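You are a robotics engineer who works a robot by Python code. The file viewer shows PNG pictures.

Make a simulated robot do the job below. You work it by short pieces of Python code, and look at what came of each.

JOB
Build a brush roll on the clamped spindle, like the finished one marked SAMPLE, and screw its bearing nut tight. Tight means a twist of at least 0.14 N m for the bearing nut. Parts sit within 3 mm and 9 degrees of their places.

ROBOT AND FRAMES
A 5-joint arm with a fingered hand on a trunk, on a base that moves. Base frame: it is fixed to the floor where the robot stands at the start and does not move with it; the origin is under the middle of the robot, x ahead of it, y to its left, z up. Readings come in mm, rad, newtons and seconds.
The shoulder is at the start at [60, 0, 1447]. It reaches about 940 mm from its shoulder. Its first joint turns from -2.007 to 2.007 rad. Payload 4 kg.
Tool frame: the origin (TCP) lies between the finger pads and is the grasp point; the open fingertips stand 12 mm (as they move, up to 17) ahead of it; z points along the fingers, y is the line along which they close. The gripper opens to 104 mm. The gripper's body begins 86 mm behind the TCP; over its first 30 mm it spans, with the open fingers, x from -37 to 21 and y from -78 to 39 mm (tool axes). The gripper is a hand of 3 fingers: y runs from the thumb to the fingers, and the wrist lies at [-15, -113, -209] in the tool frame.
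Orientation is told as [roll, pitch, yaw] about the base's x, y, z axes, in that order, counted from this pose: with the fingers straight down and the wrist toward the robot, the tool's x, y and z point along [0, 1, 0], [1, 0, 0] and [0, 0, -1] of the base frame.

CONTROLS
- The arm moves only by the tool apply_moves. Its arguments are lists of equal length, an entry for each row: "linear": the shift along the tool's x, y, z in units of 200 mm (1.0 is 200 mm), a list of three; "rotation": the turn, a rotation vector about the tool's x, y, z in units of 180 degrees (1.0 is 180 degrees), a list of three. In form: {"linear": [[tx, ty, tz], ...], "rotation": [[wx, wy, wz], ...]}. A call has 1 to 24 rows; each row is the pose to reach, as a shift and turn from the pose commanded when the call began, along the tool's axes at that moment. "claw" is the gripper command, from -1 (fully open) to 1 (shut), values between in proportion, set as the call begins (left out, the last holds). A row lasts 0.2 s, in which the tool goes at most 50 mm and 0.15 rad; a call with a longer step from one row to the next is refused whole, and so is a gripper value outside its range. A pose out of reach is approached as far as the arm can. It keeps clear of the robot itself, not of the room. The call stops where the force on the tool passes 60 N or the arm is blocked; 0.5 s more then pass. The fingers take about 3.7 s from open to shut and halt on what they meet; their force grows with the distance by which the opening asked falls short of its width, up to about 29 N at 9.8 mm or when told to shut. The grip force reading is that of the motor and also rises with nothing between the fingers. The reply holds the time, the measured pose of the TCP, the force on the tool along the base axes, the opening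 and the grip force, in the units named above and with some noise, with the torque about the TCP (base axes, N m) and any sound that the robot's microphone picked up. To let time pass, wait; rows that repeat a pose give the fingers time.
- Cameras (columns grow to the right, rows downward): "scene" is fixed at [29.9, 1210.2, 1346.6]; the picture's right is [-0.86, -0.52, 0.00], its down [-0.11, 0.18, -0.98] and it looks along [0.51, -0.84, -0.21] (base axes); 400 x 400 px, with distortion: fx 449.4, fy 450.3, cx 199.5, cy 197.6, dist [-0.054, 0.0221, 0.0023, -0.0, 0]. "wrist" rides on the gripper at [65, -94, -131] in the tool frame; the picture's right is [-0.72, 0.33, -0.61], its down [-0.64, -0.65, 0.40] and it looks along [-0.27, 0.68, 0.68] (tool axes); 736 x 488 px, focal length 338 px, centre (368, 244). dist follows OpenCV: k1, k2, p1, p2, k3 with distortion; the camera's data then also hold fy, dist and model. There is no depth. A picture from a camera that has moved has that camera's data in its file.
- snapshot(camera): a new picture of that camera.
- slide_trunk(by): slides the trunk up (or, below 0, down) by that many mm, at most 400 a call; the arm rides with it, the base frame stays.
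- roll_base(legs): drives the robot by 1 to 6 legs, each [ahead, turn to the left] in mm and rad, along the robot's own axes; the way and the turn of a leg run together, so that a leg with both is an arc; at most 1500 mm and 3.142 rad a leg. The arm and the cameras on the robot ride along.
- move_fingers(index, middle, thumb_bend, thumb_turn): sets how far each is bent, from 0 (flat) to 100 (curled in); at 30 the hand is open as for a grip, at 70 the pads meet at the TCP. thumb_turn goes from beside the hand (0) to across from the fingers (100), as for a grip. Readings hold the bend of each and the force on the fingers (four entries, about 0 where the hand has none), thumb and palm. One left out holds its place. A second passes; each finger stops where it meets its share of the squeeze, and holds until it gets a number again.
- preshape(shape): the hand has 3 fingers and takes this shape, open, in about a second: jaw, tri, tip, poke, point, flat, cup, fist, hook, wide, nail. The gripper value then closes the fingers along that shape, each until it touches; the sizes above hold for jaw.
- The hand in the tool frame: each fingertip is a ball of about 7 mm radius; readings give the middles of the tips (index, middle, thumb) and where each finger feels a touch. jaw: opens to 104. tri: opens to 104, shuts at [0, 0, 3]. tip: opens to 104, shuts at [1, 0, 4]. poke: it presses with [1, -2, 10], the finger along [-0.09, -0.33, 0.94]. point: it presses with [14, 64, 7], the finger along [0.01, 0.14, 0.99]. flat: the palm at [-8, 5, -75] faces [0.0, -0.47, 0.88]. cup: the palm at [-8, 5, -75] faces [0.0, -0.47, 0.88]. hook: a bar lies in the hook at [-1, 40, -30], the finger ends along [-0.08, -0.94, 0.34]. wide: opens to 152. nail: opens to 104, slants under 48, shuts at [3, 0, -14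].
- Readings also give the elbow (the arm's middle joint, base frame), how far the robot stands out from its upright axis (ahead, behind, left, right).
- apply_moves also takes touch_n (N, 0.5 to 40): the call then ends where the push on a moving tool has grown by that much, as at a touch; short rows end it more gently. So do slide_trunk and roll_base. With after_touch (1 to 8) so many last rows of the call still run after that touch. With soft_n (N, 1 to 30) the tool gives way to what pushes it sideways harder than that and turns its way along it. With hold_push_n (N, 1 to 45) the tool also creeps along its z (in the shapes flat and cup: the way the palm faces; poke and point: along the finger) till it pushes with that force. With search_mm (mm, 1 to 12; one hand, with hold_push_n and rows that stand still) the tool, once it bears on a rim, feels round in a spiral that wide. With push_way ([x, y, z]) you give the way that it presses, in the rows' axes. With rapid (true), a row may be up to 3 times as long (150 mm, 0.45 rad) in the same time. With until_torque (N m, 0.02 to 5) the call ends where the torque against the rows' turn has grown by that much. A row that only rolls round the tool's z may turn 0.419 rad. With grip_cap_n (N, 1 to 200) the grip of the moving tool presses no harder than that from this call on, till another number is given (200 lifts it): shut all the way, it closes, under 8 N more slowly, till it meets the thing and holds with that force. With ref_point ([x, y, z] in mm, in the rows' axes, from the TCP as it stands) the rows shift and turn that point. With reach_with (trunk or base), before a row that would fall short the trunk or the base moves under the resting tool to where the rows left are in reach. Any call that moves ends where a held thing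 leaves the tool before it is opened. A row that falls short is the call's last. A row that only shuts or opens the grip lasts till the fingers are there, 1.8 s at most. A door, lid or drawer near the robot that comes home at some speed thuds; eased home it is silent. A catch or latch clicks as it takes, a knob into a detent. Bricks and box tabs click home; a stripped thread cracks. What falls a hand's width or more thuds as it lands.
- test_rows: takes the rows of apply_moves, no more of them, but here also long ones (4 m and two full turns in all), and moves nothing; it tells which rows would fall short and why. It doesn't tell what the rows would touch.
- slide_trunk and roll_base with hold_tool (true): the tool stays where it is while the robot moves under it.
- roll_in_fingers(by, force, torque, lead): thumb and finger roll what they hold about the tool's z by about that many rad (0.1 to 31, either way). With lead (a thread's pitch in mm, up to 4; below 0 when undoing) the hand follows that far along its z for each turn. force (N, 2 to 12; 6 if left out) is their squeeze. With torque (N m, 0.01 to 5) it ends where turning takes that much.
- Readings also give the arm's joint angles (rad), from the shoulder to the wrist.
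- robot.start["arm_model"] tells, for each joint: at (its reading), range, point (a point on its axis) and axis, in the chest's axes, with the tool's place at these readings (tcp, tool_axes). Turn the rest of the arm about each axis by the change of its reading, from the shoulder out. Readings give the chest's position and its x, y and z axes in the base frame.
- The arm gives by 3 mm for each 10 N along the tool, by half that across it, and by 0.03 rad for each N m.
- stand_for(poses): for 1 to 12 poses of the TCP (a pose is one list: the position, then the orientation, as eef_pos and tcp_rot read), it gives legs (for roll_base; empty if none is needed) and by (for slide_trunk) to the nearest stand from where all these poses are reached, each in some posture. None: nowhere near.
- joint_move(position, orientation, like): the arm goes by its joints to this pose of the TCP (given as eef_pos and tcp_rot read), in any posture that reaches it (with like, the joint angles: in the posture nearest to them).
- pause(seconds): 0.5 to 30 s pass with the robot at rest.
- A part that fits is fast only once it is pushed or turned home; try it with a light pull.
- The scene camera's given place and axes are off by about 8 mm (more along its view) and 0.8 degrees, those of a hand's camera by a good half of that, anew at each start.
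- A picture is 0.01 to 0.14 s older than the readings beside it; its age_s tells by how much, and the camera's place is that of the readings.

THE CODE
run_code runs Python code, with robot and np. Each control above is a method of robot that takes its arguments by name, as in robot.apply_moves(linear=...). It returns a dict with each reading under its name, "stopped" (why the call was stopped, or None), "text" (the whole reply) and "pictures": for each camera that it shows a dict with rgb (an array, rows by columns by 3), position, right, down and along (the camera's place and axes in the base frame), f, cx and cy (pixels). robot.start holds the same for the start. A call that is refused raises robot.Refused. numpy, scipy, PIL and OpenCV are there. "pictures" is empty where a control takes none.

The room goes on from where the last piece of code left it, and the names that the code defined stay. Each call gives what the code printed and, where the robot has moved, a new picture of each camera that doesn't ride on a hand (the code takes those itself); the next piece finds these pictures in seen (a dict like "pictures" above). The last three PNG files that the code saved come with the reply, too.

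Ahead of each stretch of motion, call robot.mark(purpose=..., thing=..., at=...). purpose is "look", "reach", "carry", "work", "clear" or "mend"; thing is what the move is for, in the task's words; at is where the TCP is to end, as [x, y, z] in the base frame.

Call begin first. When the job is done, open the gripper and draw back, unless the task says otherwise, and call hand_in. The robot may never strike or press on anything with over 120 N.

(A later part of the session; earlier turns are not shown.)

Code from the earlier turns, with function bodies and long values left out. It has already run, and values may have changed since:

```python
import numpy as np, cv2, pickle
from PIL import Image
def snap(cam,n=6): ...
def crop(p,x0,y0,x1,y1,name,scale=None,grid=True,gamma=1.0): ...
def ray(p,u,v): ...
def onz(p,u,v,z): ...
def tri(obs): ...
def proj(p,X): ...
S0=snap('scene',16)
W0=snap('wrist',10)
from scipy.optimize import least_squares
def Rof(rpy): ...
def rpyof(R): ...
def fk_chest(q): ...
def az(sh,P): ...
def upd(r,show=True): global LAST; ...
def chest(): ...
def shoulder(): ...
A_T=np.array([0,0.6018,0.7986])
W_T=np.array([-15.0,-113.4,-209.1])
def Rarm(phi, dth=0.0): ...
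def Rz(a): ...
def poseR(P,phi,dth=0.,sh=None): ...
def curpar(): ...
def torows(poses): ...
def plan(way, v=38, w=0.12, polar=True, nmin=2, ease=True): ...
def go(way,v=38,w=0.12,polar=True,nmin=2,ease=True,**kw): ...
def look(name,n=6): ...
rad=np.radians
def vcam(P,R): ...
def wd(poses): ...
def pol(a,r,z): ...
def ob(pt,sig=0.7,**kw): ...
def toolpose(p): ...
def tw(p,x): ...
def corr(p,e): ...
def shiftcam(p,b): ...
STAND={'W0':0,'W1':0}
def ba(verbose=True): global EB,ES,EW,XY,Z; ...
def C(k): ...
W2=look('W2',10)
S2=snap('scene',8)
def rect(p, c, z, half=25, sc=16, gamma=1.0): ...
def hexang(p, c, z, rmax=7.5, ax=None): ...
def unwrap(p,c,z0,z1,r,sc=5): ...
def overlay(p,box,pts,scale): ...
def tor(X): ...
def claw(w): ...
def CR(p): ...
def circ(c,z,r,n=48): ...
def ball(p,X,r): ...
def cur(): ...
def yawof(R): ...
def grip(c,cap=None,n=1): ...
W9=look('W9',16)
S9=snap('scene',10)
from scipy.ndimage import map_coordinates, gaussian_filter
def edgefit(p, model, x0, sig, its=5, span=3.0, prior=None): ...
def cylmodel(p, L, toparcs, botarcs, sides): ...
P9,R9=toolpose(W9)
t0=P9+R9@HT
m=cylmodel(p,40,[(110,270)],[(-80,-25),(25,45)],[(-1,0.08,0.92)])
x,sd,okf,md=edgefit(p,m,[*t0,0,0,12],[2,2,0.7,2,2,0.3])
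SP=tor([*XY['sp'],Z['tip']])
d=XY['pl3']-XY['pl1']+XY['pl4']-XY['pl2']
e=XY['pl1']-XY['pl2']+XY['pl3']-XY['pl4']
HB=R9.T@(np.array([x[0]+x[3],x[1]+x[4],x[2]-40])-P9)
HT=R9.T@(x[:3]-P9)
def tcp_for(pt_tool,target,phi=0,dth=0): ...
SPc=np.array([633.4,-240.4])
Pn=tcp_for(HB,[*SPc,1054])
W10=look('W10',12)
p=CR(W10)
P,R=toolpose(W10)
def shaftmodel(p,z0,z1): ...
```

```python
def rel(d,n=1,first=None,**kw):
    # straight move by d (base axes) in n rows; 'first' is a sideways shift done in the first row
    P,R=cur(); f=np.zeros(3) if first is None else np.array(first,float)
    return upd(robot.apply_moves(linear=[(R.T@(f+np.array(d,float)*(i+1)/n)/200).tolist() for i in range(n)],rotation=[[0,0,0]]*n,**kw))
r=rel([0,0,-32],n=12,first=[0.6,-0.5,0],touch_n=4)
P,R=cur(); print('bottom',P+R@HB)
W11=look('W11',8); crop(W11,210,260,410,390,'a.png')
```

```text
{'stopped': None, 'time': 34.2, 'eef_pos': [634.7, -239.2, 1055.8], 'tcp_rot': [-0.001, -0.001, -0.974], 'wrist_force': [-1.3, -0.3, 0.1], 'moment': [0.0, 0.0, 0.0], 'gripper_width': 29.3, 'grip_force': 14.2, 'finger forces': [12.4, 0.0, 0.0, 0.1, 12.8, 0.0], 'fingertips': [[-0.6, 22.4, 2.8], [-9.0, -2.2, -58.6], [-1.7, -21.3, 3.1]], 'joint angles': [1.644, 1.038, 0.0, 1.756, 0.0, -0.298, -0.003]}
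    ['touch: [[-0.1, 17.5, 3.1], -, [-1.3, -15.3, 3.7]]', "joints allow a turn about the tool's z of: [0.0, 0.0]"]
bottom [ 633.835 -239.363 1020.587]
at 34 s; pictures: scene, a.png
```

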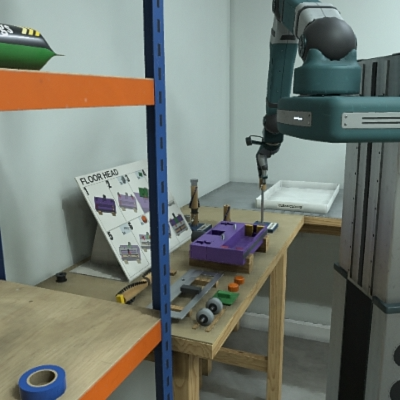

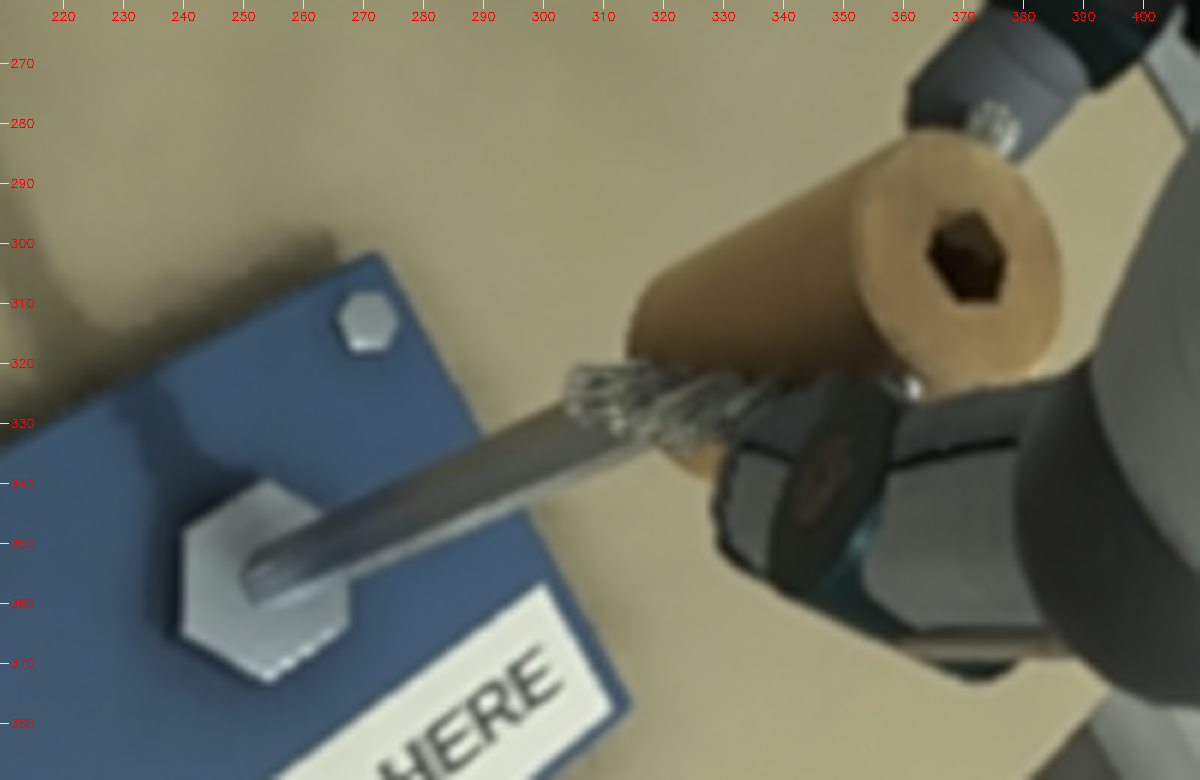

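```python
GT=np.array([-1.1,1.2,3.0]); P,R=cur(); G=P+R@GT; print(G); AX=np.array([633.5,-239.2])
way=[(tcp_for(GT,[*AX,z],rad(a)),rad(a),0) for z,a in ((1044,-6),(1038,-20),(1034,-38),(1026,-55))]
go(way,v=12,w=0.11,grip_cap_n=2.5,claw=1)
P,R=cur(); print(P+R@GT)
W12=look('W12',8); crop(W12,0,0,736,488,'a.png',scale=2)
```

```text
[ 633.634 -238.778 1052.868]
{'stopped': None, 'time': 37.0, 'eef_pos': [632.7, -239.0, 1028.4], 'tcp_rot': [0.71, 0.002, -1.731], 'wrist_force': [3.0, -1.0, 2.2], 'moment': [0.01, -0.02, 0.05], 'gripper_width': 28.0, 'grip_force': 2.4, 'finger forces': [3.8, 0.0, 0.0, 0.1, 2.9, 0.0], 'fingertips': [[0.1, 23.6, 3.6], [-10.0, -3.5, -53.3], [0.5, -21.7, 3.5]], 'joint angles': [1.684, 1.215, 0.0, 1.847, 0.0, -0.84, 0.962]}
    ['touch: [[-0.7, 18.7, 2.9], -, [-1.4, -16.2, 2.3]]', "joints allow a turn about the tool's z of: [0.0, 0.0]"]
[ 635.103 -239.268 1025.167]
at 37 s; pictures: scene, a.png
```

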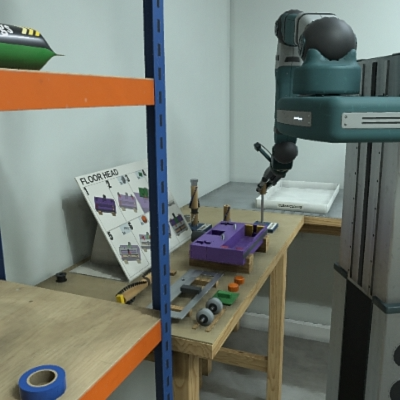

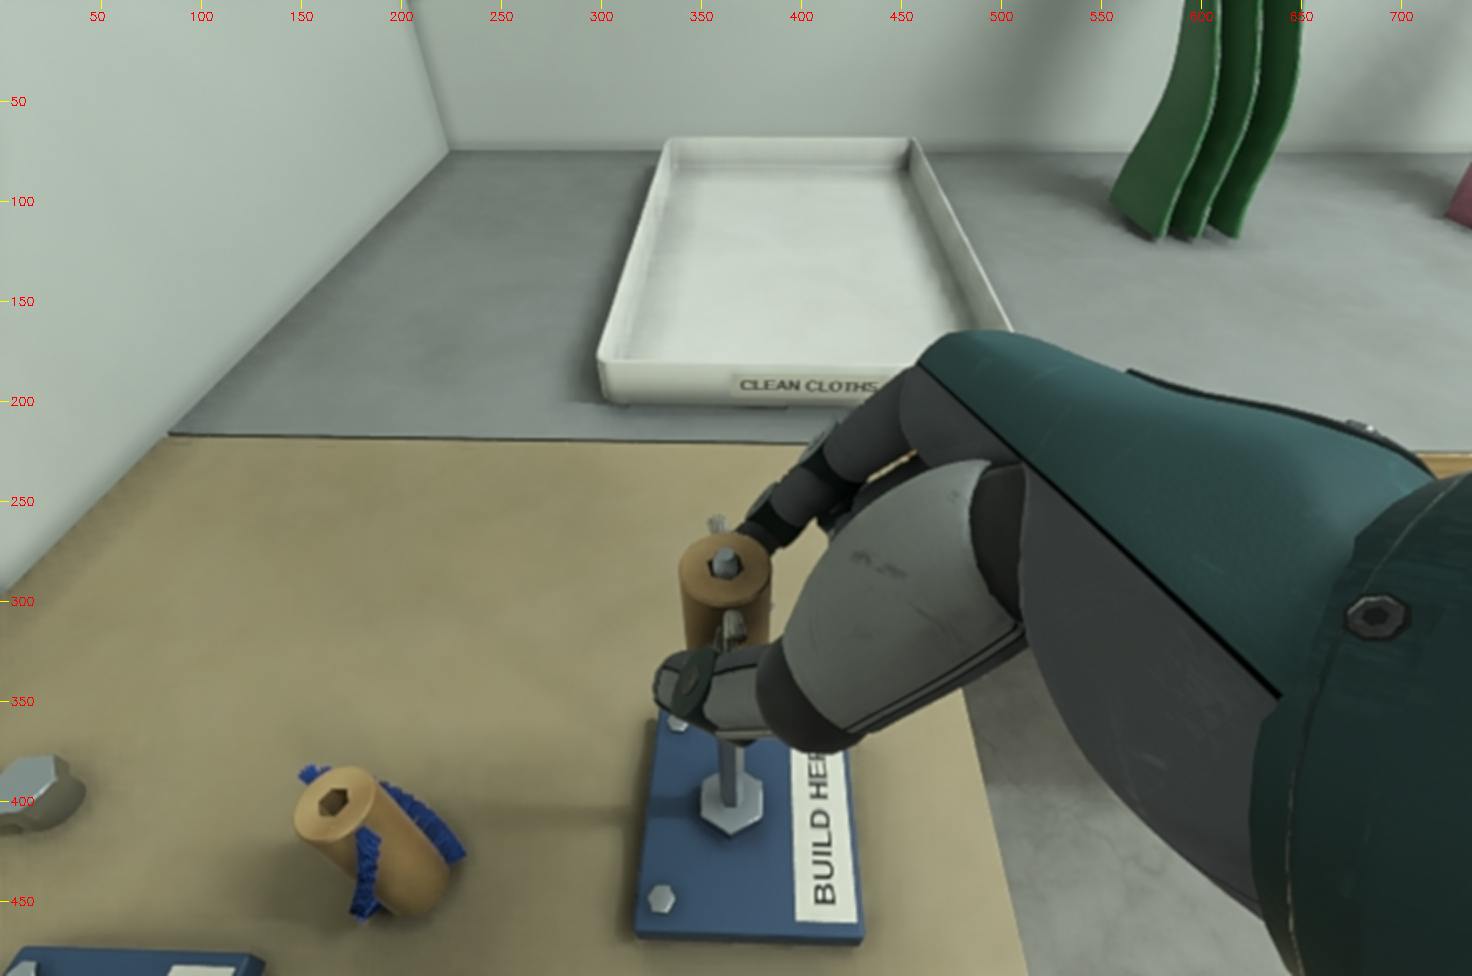

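```python
p=CR(W12); print('tip',onz(p,363,279,Z['tip']),'collar',onz(p,365.7,400.5,Z['collar']))
r=rel([0,0,-112],n=22,first=[0.5,0,0],touch_n=6,grip_cap_n=6,claw=1)
P,R=cur(); print('G',P+R@GT)
W13=look('W13',8); crop(W13,260,130,480,420,'a.png')
```

```text
tip [ 633.652 -238.627 1049.858] collar [ 634.025 -238.582  899.636]
{'stopped': None, 'time': 41.8, 'eef_pos': [634.3, -239.8, 918.7], 'tcp_rot': [0.711, -0.001, -1.73], 'wrist_force': [3.4, -1.3, 4.1], 'moment': [0.03, -0.03, 0.01], 'gripper_width': 29.2, 'grip_force': 6.1, 'finger forces': [6.2, 0.0, 0.0, 0.0, 6.3, 0.0], 'fingertips': [[0.0, 22.2, 3.8], [-9.6, -1.6, -58.8], [0.5, -21.7, 3.5]], 'joint angles': [1.682, 1.539, 0.0, 1.545, 0.0, -0.864, 0.962]}
    ['touch: [[-0.4, 18.3, 2.7], -, [0.2, -16.3, 2.1]]', "joints allow a turn about the tool's z of: [0.0, 0.0]"]
G [ 635.415 -240.429  915.168]
at 42 s; pictures: scene, a.png
```

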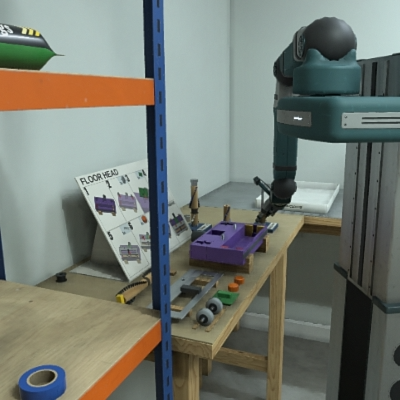

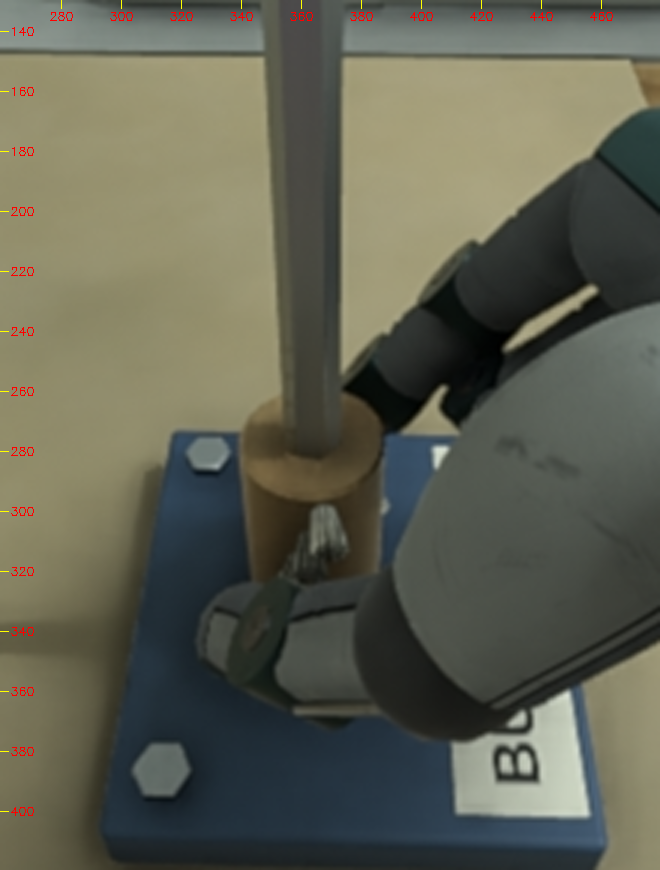

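```python
def zon(p,u,v,xy):
    o,d=ray(p,u,v); s=((np.array(xy)-o[:2])@d[:2])/(d[:2]@d[:2]); X=o+s*d; return X
p=CR(W13); print(zon(p,363.7,278,[633.8,-238.8]))
m=cylmodel(p,40,[(-130,-70),(70,130),(-40,40)],[],[(-1,0.1,0.6),(1,0.1,0.6)])
xx,sd,okf,md=edgefit(p,m,[633.8,-238.8,939,0,0,11.8],[1,.3,3,.2,.2,.2]); print(xx,sd,okf,md)
print('plate corner',onz(p,295,407,Z['plate']),tor([*XY['pl3'],0]))
print('long',hexang(CR(W12),[753.5,-194],Z['longtop']))
Image.fromarray(overlay(p,(300,230,440,350),[(l,(255,0,0)) for l in m(xx)],8)).save('a.png')
def hexmodel(z):
    def m(x):
        V=[np.array([x[0]+x[3]*np.cos(rad(x[2]+60*k)),x[1]+x[3]*np.sin(rad(x[2]+60*k)),z]) for k in range(7)]
        return [np.linspace(V[k],V[k+1],10)[2:-2] for k in range(6)]
    return m
def hexrender(p,c,z,a0s=range(0,60,10),half=7.5):
    # fit a blurred dark hexagon to the pixels round a bore
    from matplotlib.path import Path
def hexfit(p,c,z,rad_=7.0):
    uv0=proj(p,[c[0],c[1],z]); ring=proj(p,circ(c,z,rad_+3)); x0,y0=np.floor(ring.min(0)).astype(int); x1,y1=np.ceil(ring.max(0)).astype(int); ss=6
    U,V=np.meshgrid(x0-0.5+(np.arange((x1-x0)*ss)+.5)/ss,y0-.5+(np.arange((y1-y0)*ss)+.5)/ss)
    D=((U-p['cx'])/p['f'])[...,None]*p['right']+((V-p['cy'])/p['f'])[...,None]*p['down']+p['along']; X=p['position']+D*((z-p['position'][2])/D[...,2])[...,None]
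    dn=lambda a:a.reshape(y1-y0,ss,x1-x0,ss).mean((1,3)); xs,ys=dn(X[...,0])-c[0],dn(X[...,1])-c[1]; mk=np.hypot(xs,ys)<rad_; I=p['f32'][y0:y1,x0:x1].mean(2)[mk]
    def res(x):
        d=np.max([(X[...,0]-x[0])*np.cos(rad(x[2]+30+60*k))+(X[...,1]-x[1])*np.sin(rad(x[2]+30+60*k)) for k in range(6)],0)
        M=np.clip((x[3]-d)/0.25+.5,0,1); M1=dn(gaussian_filter(M,x[4]*ss)); M2=gaussian_filter(M1,1.2)
        A=np.c_[np.ones(mk.sum()),xs[mk],ys[mk],M1[mk],M2[mk],(M1*xs)[mk],(M1*ys)[mk]]; return A@np.linalg.lstsq(A,I,rcond=None)[0]-I
    out=[]
    for a in range(0,60,5):
        s=least_squares(lambda y:res([y[0],y[1],a,y[2],y[3]]),[c[0],c[1],4.1,0.5],diff_step=None,x_scale=[1,1,1,.3],bounds=([-2e3,-2e3,3,0.2],[2e3,2e3,5,1.2]),max_nfev=12); out.append((a,round(s.cost,1)))
    return out
print(hexfit(C('W3'),XY['pul'],Z['pultop'])); print(hexfit(C('W3'),onz(C('W3'),194.4,120.8,Z['shorttop']),Z['shorttop']))
```

```text
[ 633.411 -238.88   941.651]
[ 633.595 -238.818  942.773    0.034    0.005   11.847] [0.088 0.296 0.378 0.156 0.189 0.058] 0.9558823529411765 0.1812559653023516
plate corner [ 660.673 -192.209  890.806] [ 661.122 -191.698    0.   ]
long (array([ 754.06 , -194.763]), np.float64(4.3654186253019045), np.float64(8.52282637127197), np.float64(0.2522280856010859), np.float64(0.015472137631728246))
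[(0, np.float64(61.5)), (5, np.float64(67.7)), (10, np.float64(71.4)), (15, np.float64(70.8)), (20, np.float64(66.9)), (25, np.float64(60.1)), (30, np.float64(51.8)), (35, np.float64(44.2)), (40, np.float64(41.6)), (45, np.float64(39.8)), (50, np.float64(45.4)), (55, np.float64(53.2))]
[(0, np.float64(799.3)), (5, np.float64(643.0)), (10, np.float64(811.8)), (15, np.float64(1244.9)), (20, np.float64(1783.2)), (25, np.float64(2266.2)), (30, np.float64(2580.5)), (35, np.float64(2686.5)), (40, np.float64(2560.9)), (45, np.float64(2226.3)), (50, np.float64(1742.4)), (55, np.float64(1216.1))]
at 42 s; pictures: a.png
```

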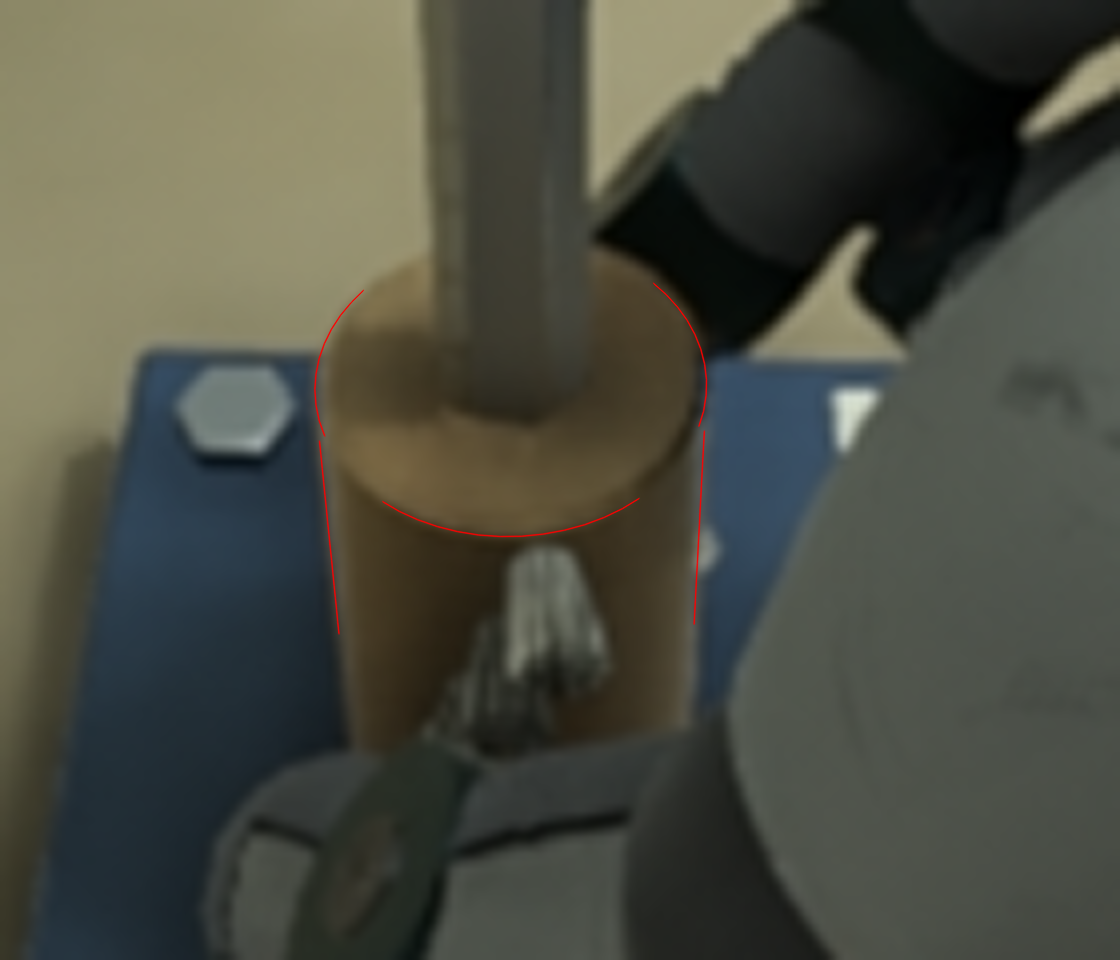

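```python
def capsule(a,b,r,n=6): return [(*(np.array(a,float)+(np.array(b,float)-a)*t),r) for t in np.linspace(0,1,n)]
def handmodel(open_=40):
    h=open_/2+7; parts={}
    parts['ball']=[(*W_T,40)]
    e1=np.array([1.,0,0]); e2=np.cross(A_T,e1)
    parts['cyl']=[(*(W_T+A_T*s+27*(np.cos(a)*e1+np.sin(a)*e2)),6) for s in np.linspace(45,95,6) for a in np.linspace(0,2*np.pi,20,endpoint=False)]
    parts['palm']=sum([capsule([-12+d*1.05,-52,-126],[-2+d,26,-72],15,10) for d in(-13,0,13)],[])
    parts['index']=capsule([12,30,-66],[5,h+18,-32],10)+capsule([5,h+18,-32],[0,h+4,-8],9)+[(0,h,3.5,7.5)]
    parts['middle']=capsule([-16,30,-66],[-13,34,-35],10)+capsule([-13,34,-35],[-10,0,-33],9)
    parts['thumb']=capsule([0,-33,-85],[0,-30,-58],17)+capsule([0,-30,-50],[0,-h-4,-10],9)+[(0,-h,3,7.5)]
    parts['cam']=[(68,-102,-139,22)]+capsule([10,-75,-145],[60,-98,-138],5)+capsule([72,-112,-155],[15,-90,-165],6)
    return parts
def boxd(X,o,ax,lo,hi):
    q=(X-o)@ax; d=np.maximum(np.array(lo)-q,q-np.array(hi)); return np.linalg.norm(np.maximum(d,0),axis=1)+np.minimum(d.max(1),0)
def cyld(X,c,r,z0,z1):
    d=np.c_[np.hypot(X[:,0]-c[0],X[:,1]-c[1])-r,np.maximum(z0-X[:,2],X[:,2]-z1)]; return np.linalg.norm(np.maximum(d,0),axis=1)+np.minimum(d.max(1),0)
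def obstacles():
    g=lambda a,z:tor([*XY[a],Z[z]]); B=Rz(rad(8.35)); s1,s3=g('sg1','sgb'),g('sg3','sgt'); up=s3-s1; Lb=np.linalg.norm(up); up/=Lb; l=B[:,1]-(B[:,1]@up)*up; l/=np.linalg.norm(l)
    return dict(sign=lambda X:boxd(X,s1,np.array([up,l,np.cross(up,l)]).T,[0,-425,-5],[Lb,0,5]),
      wall=lambda X:-(X-g('tbl','table'))@B[:,0], table=lambda X:boxd(X,g('tbl','table'),B,[-520,-1040,-40],[0,0,0]),
      sample=lambda X:np.minimum(cyld(X,g('sam','table'),21,880,1040),cyld(X,g('sam','table'),15,880,1061)),
      samplate=lambda X:boxd(X,g('sl2','table'),B,[0,0,0],[84,89,16]),
      head=lambda X:boxd(X,g('hd4','table'),B,[-15,0,0],[152,260,86]),
      rack=lambda X:boxd(X,np.array([465,600,0.]),B,[0,0,0],[480,900,2000]),
      roll=lambda X:boxd(X,np.array([688,278,878.]),B,[-24,-10,0],[24,240,48]))
OBST=obstacles()
def clear(P,R,open_=40,top=3,extra={},skip=()):
    out=[]
    for k,S_ in handmodel(open_).items():
        S_=np.array(S_); X=P+S_[:,:3]@R.T
        for o,f in {**OBST,**extra}.items():
            if o not in skip: out.append((round(float((f(X)-S_[:,3]).min()),1),k,o))
    return sorted(out)[:top]
PU=tor([*XY['pul'],Z['pultop']]); print(PU); G0=np.array([0,0,3.2])
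for a in (0,10,20,30,40,50,60):
    P=tcp_for(G0,[PU[0],PU[1],888],rad(a)); print(a,clear(P,poseR(P,rad(a)),40,4,skip=('table',)),clear(P,poseR(P,rad(a)),40,1))
# check the model against pictures
def drawhand(Sp,Wp,open_,box,sc):
    q=corr(Sp,ES); P,R=toolpose(Wp); return overlay(q,box,[(ball(q,P+R@np.array(s[:3]),s[3]),(255,0,0)) for v in handmodel(open_).values() for s in v],sc)
Image.fromarray(np.hstack([drawhand(S0,W0,104,(295,120,400,230),6),drawhand(S2,W2,104,(235,85,345,195),6)])).save('a.png'); Image.fromarray(drawhand(S9,W9,30,(235,85,305,185),8)).save('b.png')
```

```text
[901.921 456.73  896.463]
0 [(-9.9, 'index', 'wall'), (-8.0, 'cyl', 'sign'), (-2.4, 'middle', 'wall'), (0.1, 'palm', 'wall')] [(-9.9, 'index', 'wall')]
10 [(-6.2, 'index', 'wall'), (-2.4, 'cyl', 'sign'), (-1.6, 'middle', 'wall'), (1.6, 'palm', 'wall')] [(-6.2, 'index', 'wall')]
20 [(-0.7, 'index', 'wall'), (1.2, 'middle', 'wall'), (3.1, 'cyl', 'sign'), (6.1, 'palm', 'wall')] [(-0.7, 'index', 'wall')]
30 [(6.0, 'middle', 'wall'), (6.6, 'index', 'wall'), (7.5, 'cyl', 'sign'), (13.5, 'palm', 'wall')] [(1.9, 'index', 'table')]
40 [(12.2, 'cyl', 'sign'), (12.8, 'middle', 'wall'), (15.1, 'index', 'wall'), (23.9, 'palm', 'wall')] [(1.9, 'index', 'table')]
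50 [(15.2, 'cyl', 'sign'), (18.9, 'index', 'wall'), (21.3, 'middle', 'wall'), (34.6, 'cam', 'roll')] [(1.9, 'index', 'table')]
60 [(12.5, 'cam', 'roll'), (16.9, 'cyl', 'sign'), (21.4, 'index', 'wall'), (31.1, 'middle', 'wall')] [(2.0, 'index', 'table')]
at 42 s; pictures: a.png, b.png
```

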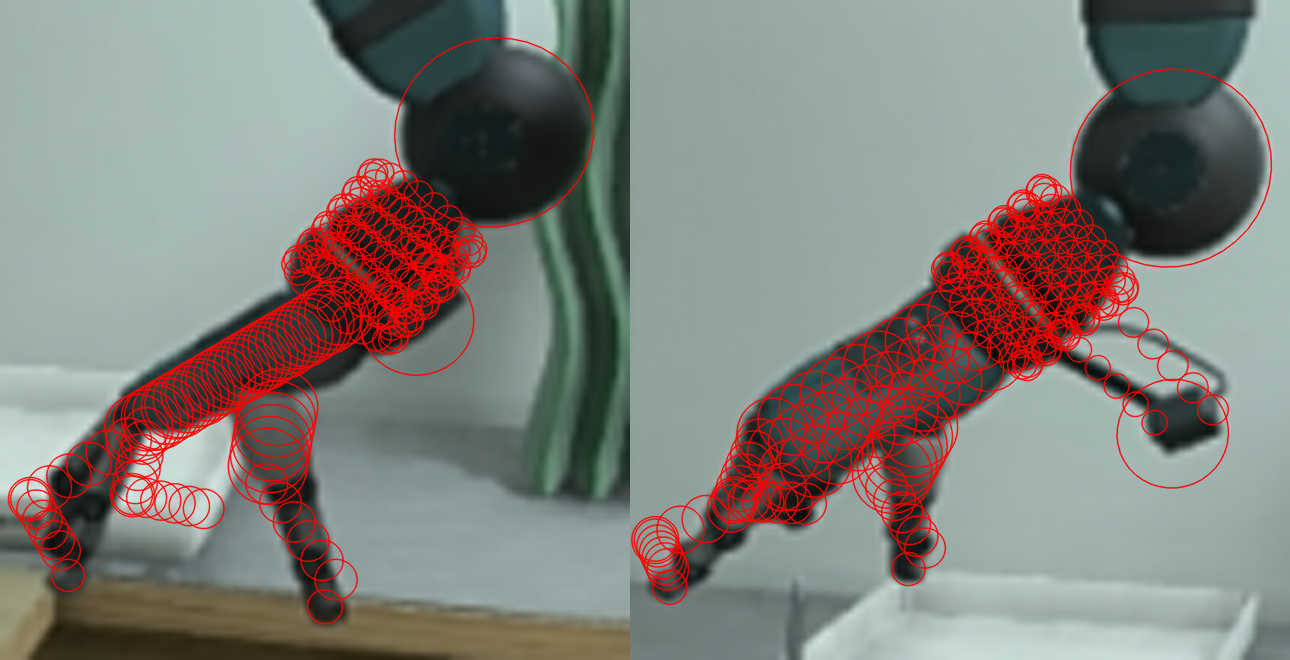

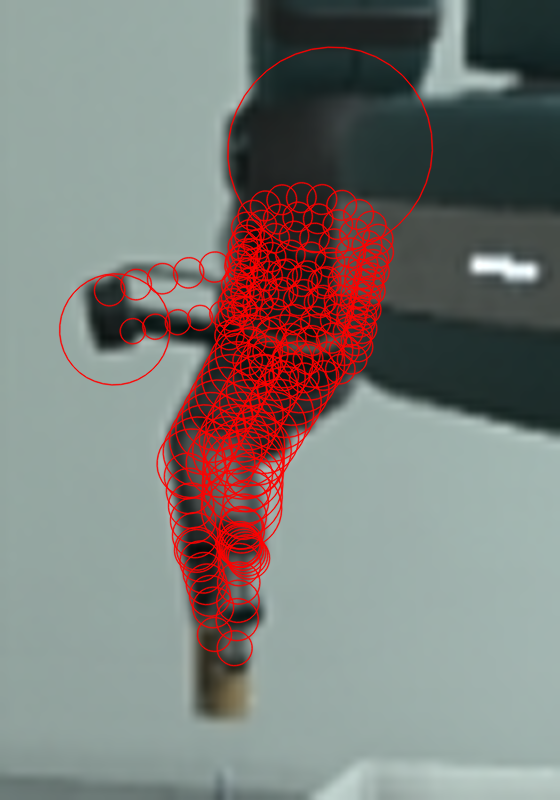

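```python
SPX=dict(spindle=lambda X:np.minimum(cyld(X,[633.7,-239],4.5,890,1050),cyld(X,[633.7,-239],16.5,890,STACK)))
STACK=942
pre=tcp_for(G0,[PU[0]-16,PU[1]+8,915],rad(46))
way=[([606,-235,940],rad(-55),0),(pol(-55,480,1030),rad(-38),0),(pol(-10,440,1065),rad(8),0),(pol(22,490,1015),rad(42),0),(pre,rad(46),0)]
ps_=plan(way,v=47,w=0.145); print(len(ps_),wd(ps_)); print(robot.test_rows(**torows(ps_[:24]))['text'])
for P,R in ps_: print(np.round(P),clear(P,R,44,2,SPX))
```

```text
28 [536, 501, 455, 416, 400, 393, 387, 383, 379, 376, 374, 372, 371, 370, 369, 369, 370, 373, 376, 380, 386, 394, 408, 446, 491, 537, 574, 592]
every row is in reach
fingertips at the last pose, as now bent (base frame): [[780.0, 441.0, 996.0], [747.0, 434.0, 1055.0], [755.0, 405.0, 997.0]]
[ 619. -239.  928.] [(4.8, 'thumb', 'spindle'), (10.5, 'index', 'spindle')]
[ 600. -224.  954.] [(17.7, 'index', 'spindle'), (27.7, 'thumb', 'spindle')]
[ 585. -197.  988.] [(39.5, 'index', 'spindle'), (66.1, 'palm', 'spindle')]
[ 574. -171. 1019.] [(58.2, 'index', 'spindle'), (80.5, 'middle', 'spindle')]
[ 574. -154. 1034.] [(61.2, 'index', 'spindle'), (82.3, 'middle', 'spindle')]
[ 586. -135. 1041.] [(61.1, 'index', 'spindle'), (79.8, 'middle', 'spindle')]
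[ 603. -112. 1047.] [(73.7, 'index', 'spindle'), (77.4, 'thumb', 'head')]
[ 623.  -86. 1051.] [(76.8, 'thumb', 'head'), (97.2, 'index', 'head')]
[ 643.  -58. 1055.] [(80.2, 'thumb', 'head'), (86.9, 'index', 'head')]
[ 663.  -27. 1058.] [(82.9, 'index', 'head'), (83.2, 'thumb', 'head')]
[ 680.    6. 1060.] [(85.5, 'thumb', 'head'), (86.2, 'index', 'head')]
[ 696.   40. 1062.] [(87.4, 'thumb', 'head'), (94.2, 'index', 'head')]
[ 709.   74. 1064.] [(89.2, 'thumb', 'head'), (104.4, 'index', 'head')]
[ 720.  108. 1064.] [(92.2, 'thumb', 'head'), (102.2, 'index', 'sign')]
[ 727.  141. 1065.] [(89.8, 'index', 'sign'), (95.7, 'thumb', 'head')]
[ 733.  172. 1065.] [(80.1, 'index', 'sign'), (96.1, 'middle', 'sign')]
[ 738.  204. 1063.] [(71.6, 'index', 'sign'), (86.1, 'middle', 'sign')]
[ 741.  237. 1061.] [(64.6, 'index', 'sign'), (77.4, 'middle', 'sign')]
[ 743.  270. 1057.] [(57.9, 'index', 'sign'), (70.3, 'middle', 'sign')]
[ 743.  303. 1052.] [(52.0, 'index', 'sign'), (64.8, 'middle', 'sign')]
[ 743.  336. 1046.] [(46.7, 'index', 'sign'), (60.6, 'middle', 'sign')]
[ 742.  370. 1039.] [(41.7, 'index', 'sign'), (57.8, 'middle', 'sign')]
[ 743.  403. 1027.] [(50.3, 'index', 'sign'), (67.5, 'middle', 'sign')]
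[ 769.  423. 1000.] [(32.9, 'thumb', 'sign'), (53.2, 'index', 'sign')]
[805. 437. 974.] [(18.0, 'thumb', 'sign'), (45.2, 'middle', 'sign')]
[841. 451. 949.] [(36.4, 'thumb', 'sign'), (49.2, 'palm', 'sign')]
[870. 461. 928.] [(29.9, 'cyl', 'sign'), (38.5, 'palm', 'sign')]
[884. 466. 918.] [(27.0, 'cyl', 'sign'), (28.9, 'index', 'table')]
at 42 s; pictures: scene
```

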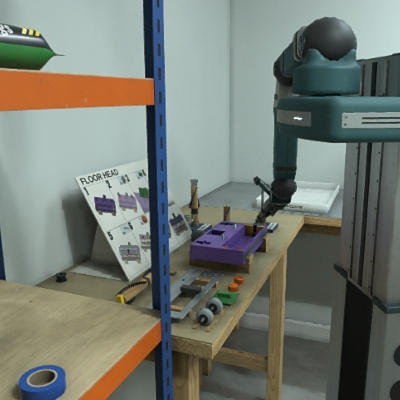

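```python
robot.mark(purpose='clear',thing='short brush sleeve',at=[580,-190,1000])
grip(claw(44),200)
go([([604,-235,940],rad(-55),0),([578,-180,1005],rad(-40),0)],v=45,w=0.14)
W14=look('W14',8); crop(W14,150,150,500,450,'b.png')
way=[(pol(-48,470,1045),rad(-26),0),(pol(-10,440,1065),rad(8),0),(pol(25,500,1015),rad(42),0),(pre,rad(46),0)]
ps_=plan(way,v=47,w=0.145); print(len(ps_),min(clear(P,R,44,1,SPX)[0] for P,R in ps_))
robot.mark(purpose='reach',thing='pulley',at=[PU[0],PU[1],892])
go(way,v=47,w=0.145,claw=claw(40))
W15=look('W15',30); STAND['W15']=2; crop(W15,0,0,736,488,'a.png',scale=2)
Image.fromarray(rect(CR(W15),PU,PU[2],22,16,0.5)).save('c.png'); print(cur()[0],pre)
```

```text
{'stopped': None, 'time': 43.9, 'eef_pos': [634.7, -239.9, 918.9], 'tcp_rot': [0.711, 0.001, -1.73], 'wrist_force': [0.9, -0.2, 0.7], 'moment': [-0.01, 0.01, -0.02], 'gripper_width': 43.7, 'grip_force': 0.0, 'finger forces': [0.0, 0.1, 0.1, 0.1, 0.0, 0.0], 'fingertips': [[1.3, 29.1, 3.9], [-9.4, -2.8, -47.6], [0.1, -29.6, 2.7]], 'joint angles': [1.682, 1.539, 0.0, 1.545, 0.0, -0.86, 0.962]}
    ['mean force: [0.19, -0.4, 0.64]', "joints allow a turn about the tool's z of: [0.0, 0.0]"]
{'stopped': None, 'time': 45.5, 'eef_pos': [576.9, -179.4, 1003.4], 'tcp_rot': [0.467, -0.002, -1.581], 'wrist_force': [1.1, 0.0, 0.2], 'moment': [0.03, 0.02, 0.02], 'gripper_width': 43.7, 'grip_force': 0.0, 'finger forces': [0.0, 0.0, 0.0, 0.0, 0.0, 0.0], 'fingertips': [[1.3, 29.1, 3.9], [-8.9, -3.8, -46.9], [0.1, -29.6, 2.7]], 'joint angles': [1.71, 1.185, 0.0, 2.016, 0.0, -0.84, 0.696]}
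    ["joints allow a turn about the tool's z of: [0.0, 0.0]"]
25 (27.0, 'cyl', 'sign')
{'stopped': None, 'time': 50.8, 'eef_pos': [865.9, 467.3, 929.0], 'tcp_rot': [-0.558, 0.002, 1.028], 'wrist_force': [-0.6, -0.1, -0.1], 'moment': [-0.01, 0.0, 0.03], 'gripper_width': 40.6, 'grip_force': 0.0, 'finger forces': [0.0, 0.0, 0.0, 0.0, 0.1, 0.0], 'fingertips': [[-0.2, 27.4, 4.7], [-8.9, -3.8, -46.9], [0.1, -28.0, 2.5]], 'joint angles': [0.253, 1.454, 0.0, 1.435, 0.0, -0.571, -0.805]}
    ["joints allow a turn about the tool's z of: [0.0, 0.0]"]
{'stopped': None, 'time': 51.5, 'eef_pos': [883.3, 466.3, 916.5], 'tcp_rot': [-0.557, 0.002, 1.012], 'wrist_force': [-0.3, -0.3, 0.6], 'moment': [-0.02, -0.01, -0.02], 'gripper_width': 40.6, 'grip_force': 0.1, 'finger forces': [0.1, 0.1, 0.0, 0.0, 0.1, 0.1], 'fingertips': [[-0.2, 27.4, 4.7], [-8.9, -3.8, -46.9], [0.1, -28.0, 2.5]], 'joint angles': [0.267, 1.51, 0.0, 1.333, 0.0, -0.525, -0.805]}
    ["joints allow a turn about the tool's z of: [0.0, 0.0]"]
[883.999 465.971 915.785] [884.485 465.626 917.716]
at 52 s; pictures: scene, b.png, a.png, c.png
```

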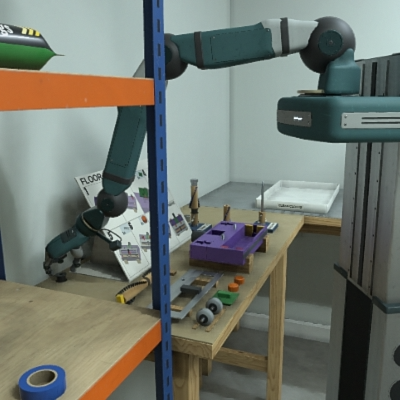

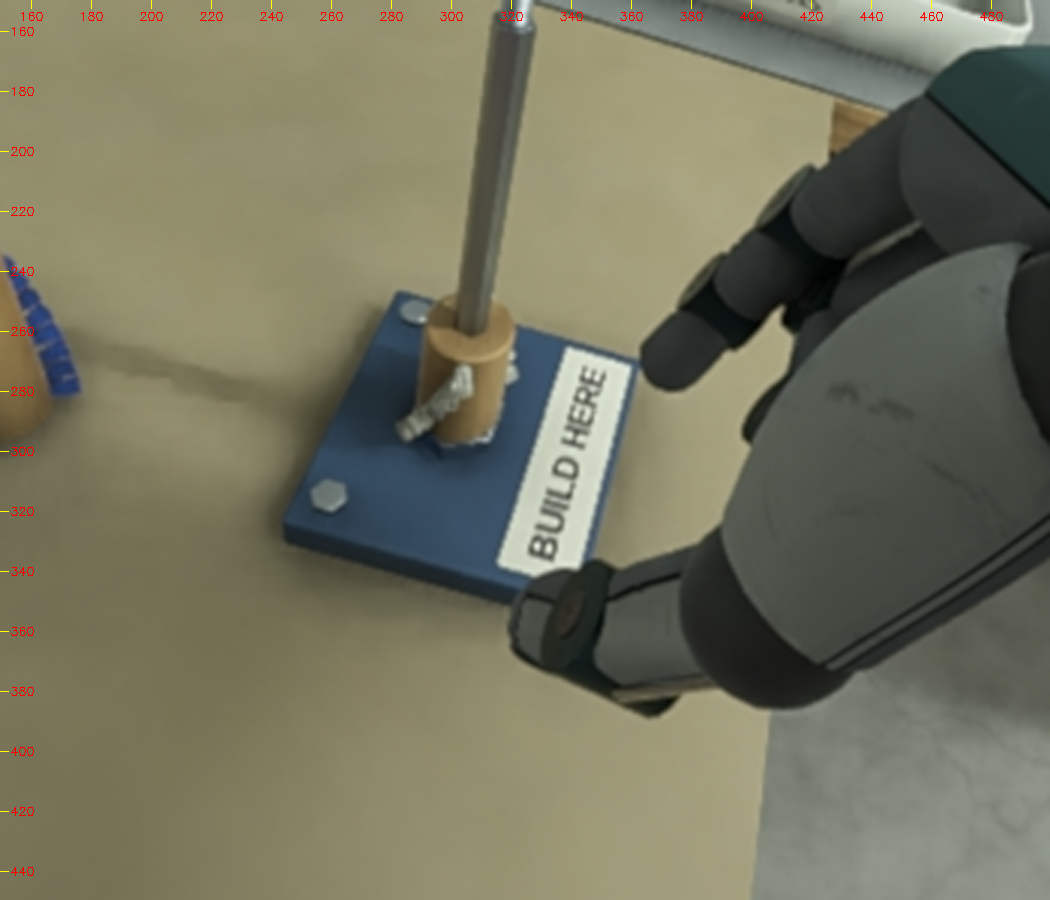

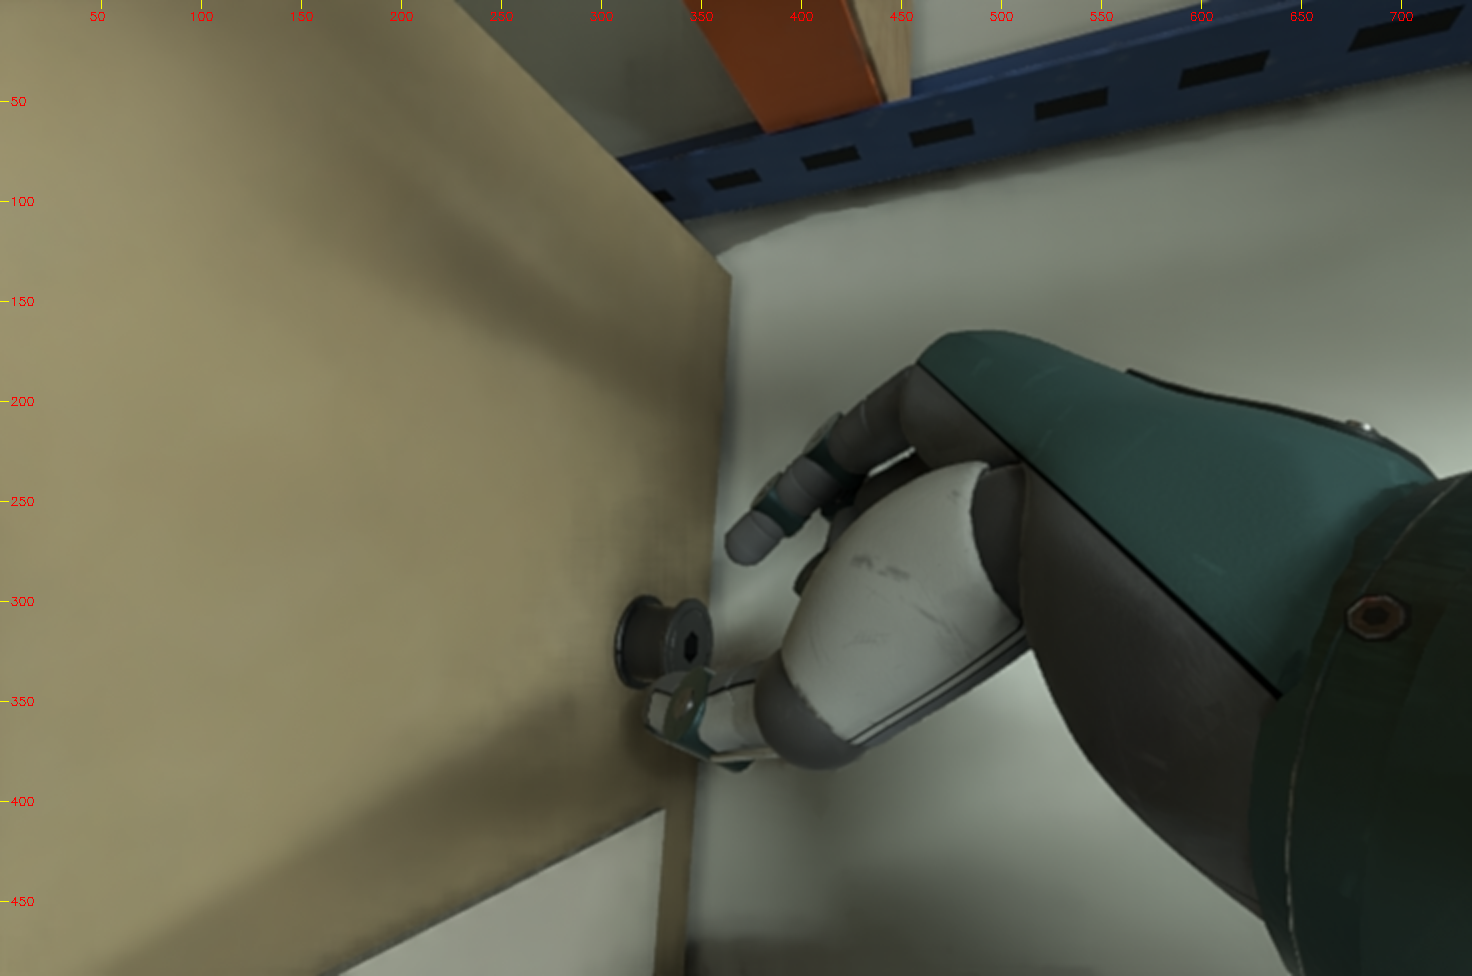

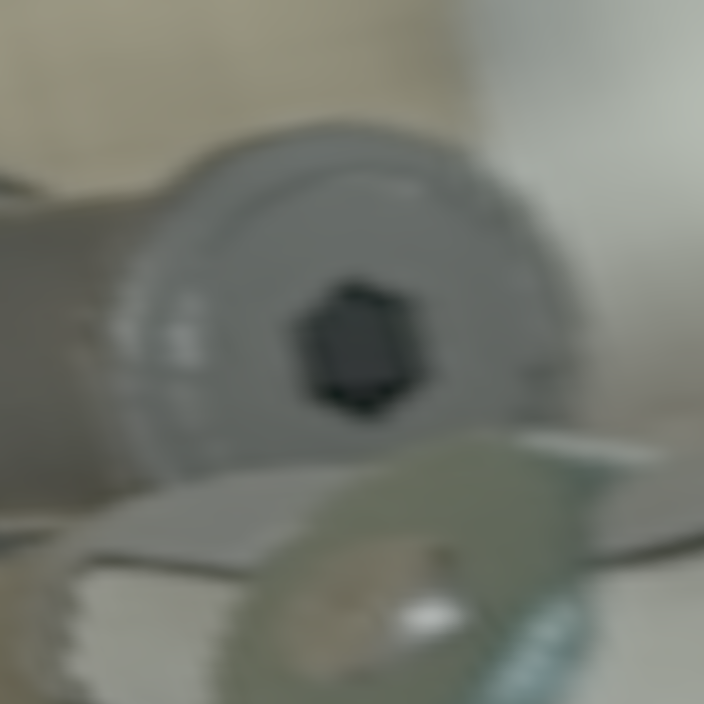

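```python
def hexbest(p,c,z):
    o=np.array(hexfit(p,c,z)); h=np.sum(-o[:,1]*np.exp(6j*rad(o[:,0]))); return round(float(np.degrees(np.angle(h))/6%60),1),round(float(o[:,1].min()/o[:,1].max()),2)
p=CR(W15); h=hexang(p,PU[:2],PU[2]); print(h,hexbest(p,h[0],PU[2]))
ob('pul/pultop',W15=tuple(proj(p,[*h[0],PU[2]])),sig=0.4); ob('tbl/table',W15=(365.7,137.3))
STAND.update(W12=2,W13=2,W14=2)
ob('sp/collar',W12=(365.7,400.5),sig=0.5); ob('sp/tip',W12=(363,279),sig=0.6); ob('long/longtop',W12=tuple(proj(CR(W12),[754.06,-194.763,Z['longtop']])),sig=0.4)
ba(); OBST=obstacles()
PU=tor([*XY['pul'],Z['pultop']]); SP=tor([*XY['sp'],Z['tip']]); print(PU,SP)
dyaw=yawof(poseR(SP,rad(46)))-yawof(poseR(PU,rad(46))); print('carry',dyaw,'need',(8.5-dyaw)%60)
p=CR(W15); p['rgb']=(255*(p['f32']/255)**0.6).astype(np.uint8)
Image.fromarray(overlay(p,(295,285,375,355),[(circ(PU,PU[2],14),(255,0,0)),(circ(PU,Z['table'],14),(255,0,0)),(circ(PU,887,11),(0,255,0))],13)).save('a.png')
```

```text
(array([902.515, 456.732]), np.float64(4.332703514328885), np.float64(40.416960391035516), np.float64(0.21728058984978796), np.float64(0.15123846791772227)) (40.2, 0.23)
EW [ 0.087 -0.953 -9.78  -3.406 -2.723  0.024] +- [0.379 0.481 0.848 1.487 1.135 0.943]
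ES [ 0.082  5.221 -3.964 -5.571  7.268 10.591]
EB [[2.6861826646306857, -1.8729944302799244, 1.7401628786126657], [0.0980857321302639, 1.5353427078482895, -0.1963368141177505]] cost 46.8517599874396
  off ('W0', 'sam/samtop') [-1.609  0.506]
{'hd1': ([505.7, 196.0], 1.3), 'hd2': ([653.5, 217.2], 2.0), 'hd3': ([692.4, -38.1], 1.8), 'hd4': ([542.1, -60.6], 1.3), 'long': ([754.5, -193.6], 1.3), 'nut': ([926.8, -194.4], 1.9), 'or1': ([493.5, 239.1], 1.2), 'or2': ([486.7, 286.3], 1.1), 'pl1': ([579.2, -202.3], 1.0), 'pl2': ([592.6, -290.0], 1.1), 'pl3': ([661.9, -190.2], 1.2), 'pl4': ([675.5, -277.7], 1.3), 'pul': ([901.9, 458.7], 1.8), 'sam': ([838.8, -107.9], 1.9), 'sg1': ([738.9, 381.3], 1.7), 'sg2': ([799.0, -37.1], 2.3), 'sg3': ([885.4, 401.0], 3.2), 'sg4': ([935.7, -11.7], 20.9), 'short': ([780.2, 457.1], 1.4), 'sl0': ([784.6, -71.2], 2.1), 'sl2': ([796.6, -158.8], 1.3), 'sl3': ([864.7, -59.4], 2.4), 'sl4': ([878.2, -146.5], 1.7), 'sp': ([634.3, -238.7], 1.1), 'st1': ([596.7, 133.9], 1.7), 'st2': ([612.2, 26.0], 1.8), 'tb': ([1073.7, -427.2], 2.9), 'tbl': ([924.9, 603.1], 1.9), 'tc': ([560.0, -494.2], 3.6)}
{'collar': (898.8, 1.1), 'hd': (947.5, 1.1), 'longtop': (958.2, 1.4), 'nuttop': (897.2, 1.8), 'or': (890.6, 1.2), 'plate': (890.4, 0.9), 'pultop': (896.3, 0.9), 'samnutb': (1039.4, 1.3), 'sampb': (941.0, 1.8), 'sampt': (958.8, 1.7), 'samtop': (1060.3, 1.0), 'sgb': (880.4, 1.5), 'sgt': (1143.4, 1.5), 'shorttop': (917.8, 1.0), 'shoulder': (1037.4, 1.0), 'stud': (962.9, 1.1), 'table': (878.0, 0.9), 'tip': (1049.4, 0.8)}
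[901.781 457.293 896.279] [ 634.268 -240.136 1049.389]
carry -74.6819695941333 need 23.181969594133307
at 52 s; pictures: a.png
```

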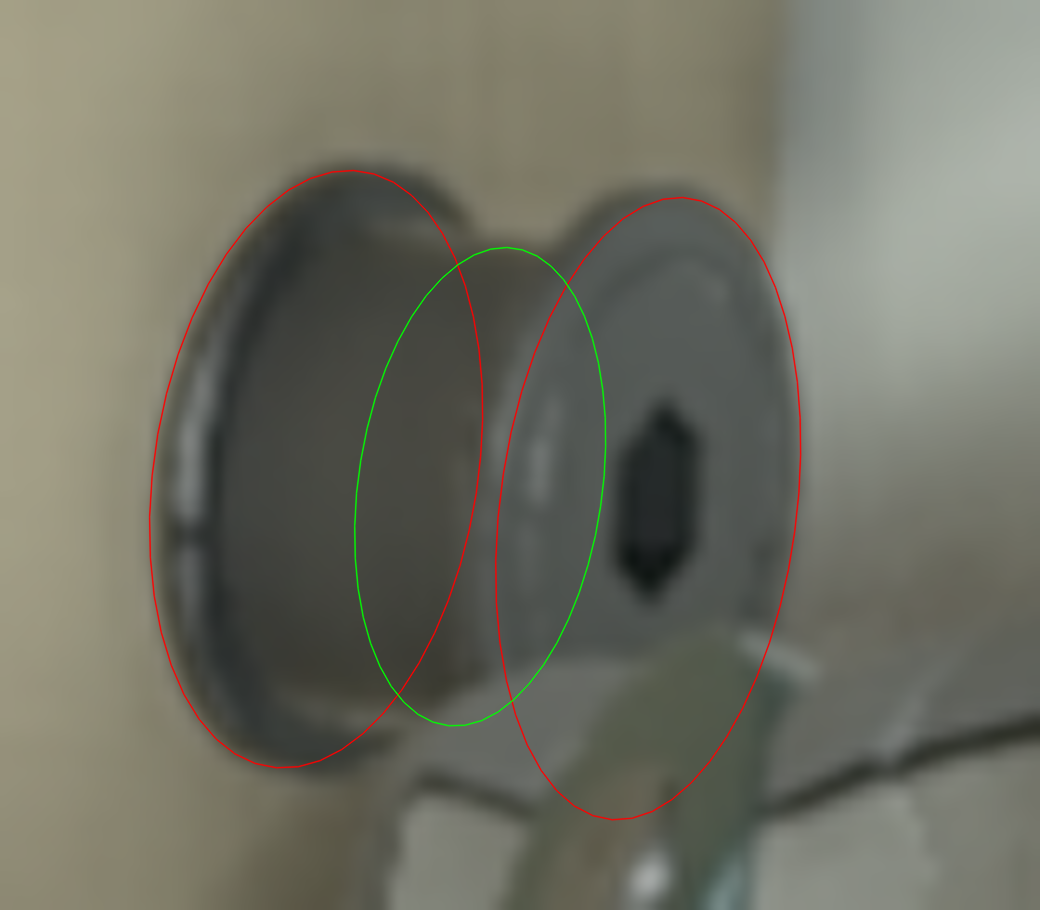

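```python
G0=np.array([0,0,3.5])
Pg=tcp_for(G0,[PU[0],PU[1],889.3],rad(46))
go([(tcp_for(G0,[PU[0]-2,PU[1]+1,900],rad(46)),rad(46),0),(Pg,rad(46),0)],v=8,touch_n=5,ease=False)
P,R=cur(); print('G',P+R@G0)
W16=look('W16',16); STAND['W16']=2; p=CR(W16); h=hexang(p,PU[:2],PU[2]); print(h); crop(W16,310,255,420,375,'a.png',gamma=0.6)
```

```text
{'stopped': None, 'time': 53.3, 'eef_pos': [898.0, 458.2, 892.7], 'tcp_rot': [-0.559, -0.007, 0.99], 'wrist_force': [-0.2, 0.0, 1.2], 'moment': [-0.02, 0.0, 0.0], 'gripper_width': 40.6, 'grip_force': 0.0, 'finger forces': [0.1, 0.0, 0.0, 0.0, 0.0, 0.1], 'fingertips': [[-0.2, 27.4, 4.7], [-8.9, -3.8, -46.9], [0.1, -28.0, 2.5]], 'joint angles': [0.288, 1.599, 0.0, 1.199, 0.0, -0.489, -0.799]}
    ["joints allow a turn about the tool's z of: [0.0, 0.0]"]
G [900.346 457.986 890.251]
(array([901.112, 457.564]), np.float64(4.251275403252865), np.float64(40.68165962214296), np.float64(0.19409949612344787), np.float64(0.07085656089555512))
at 53 s; pictures: scene, a.png
```

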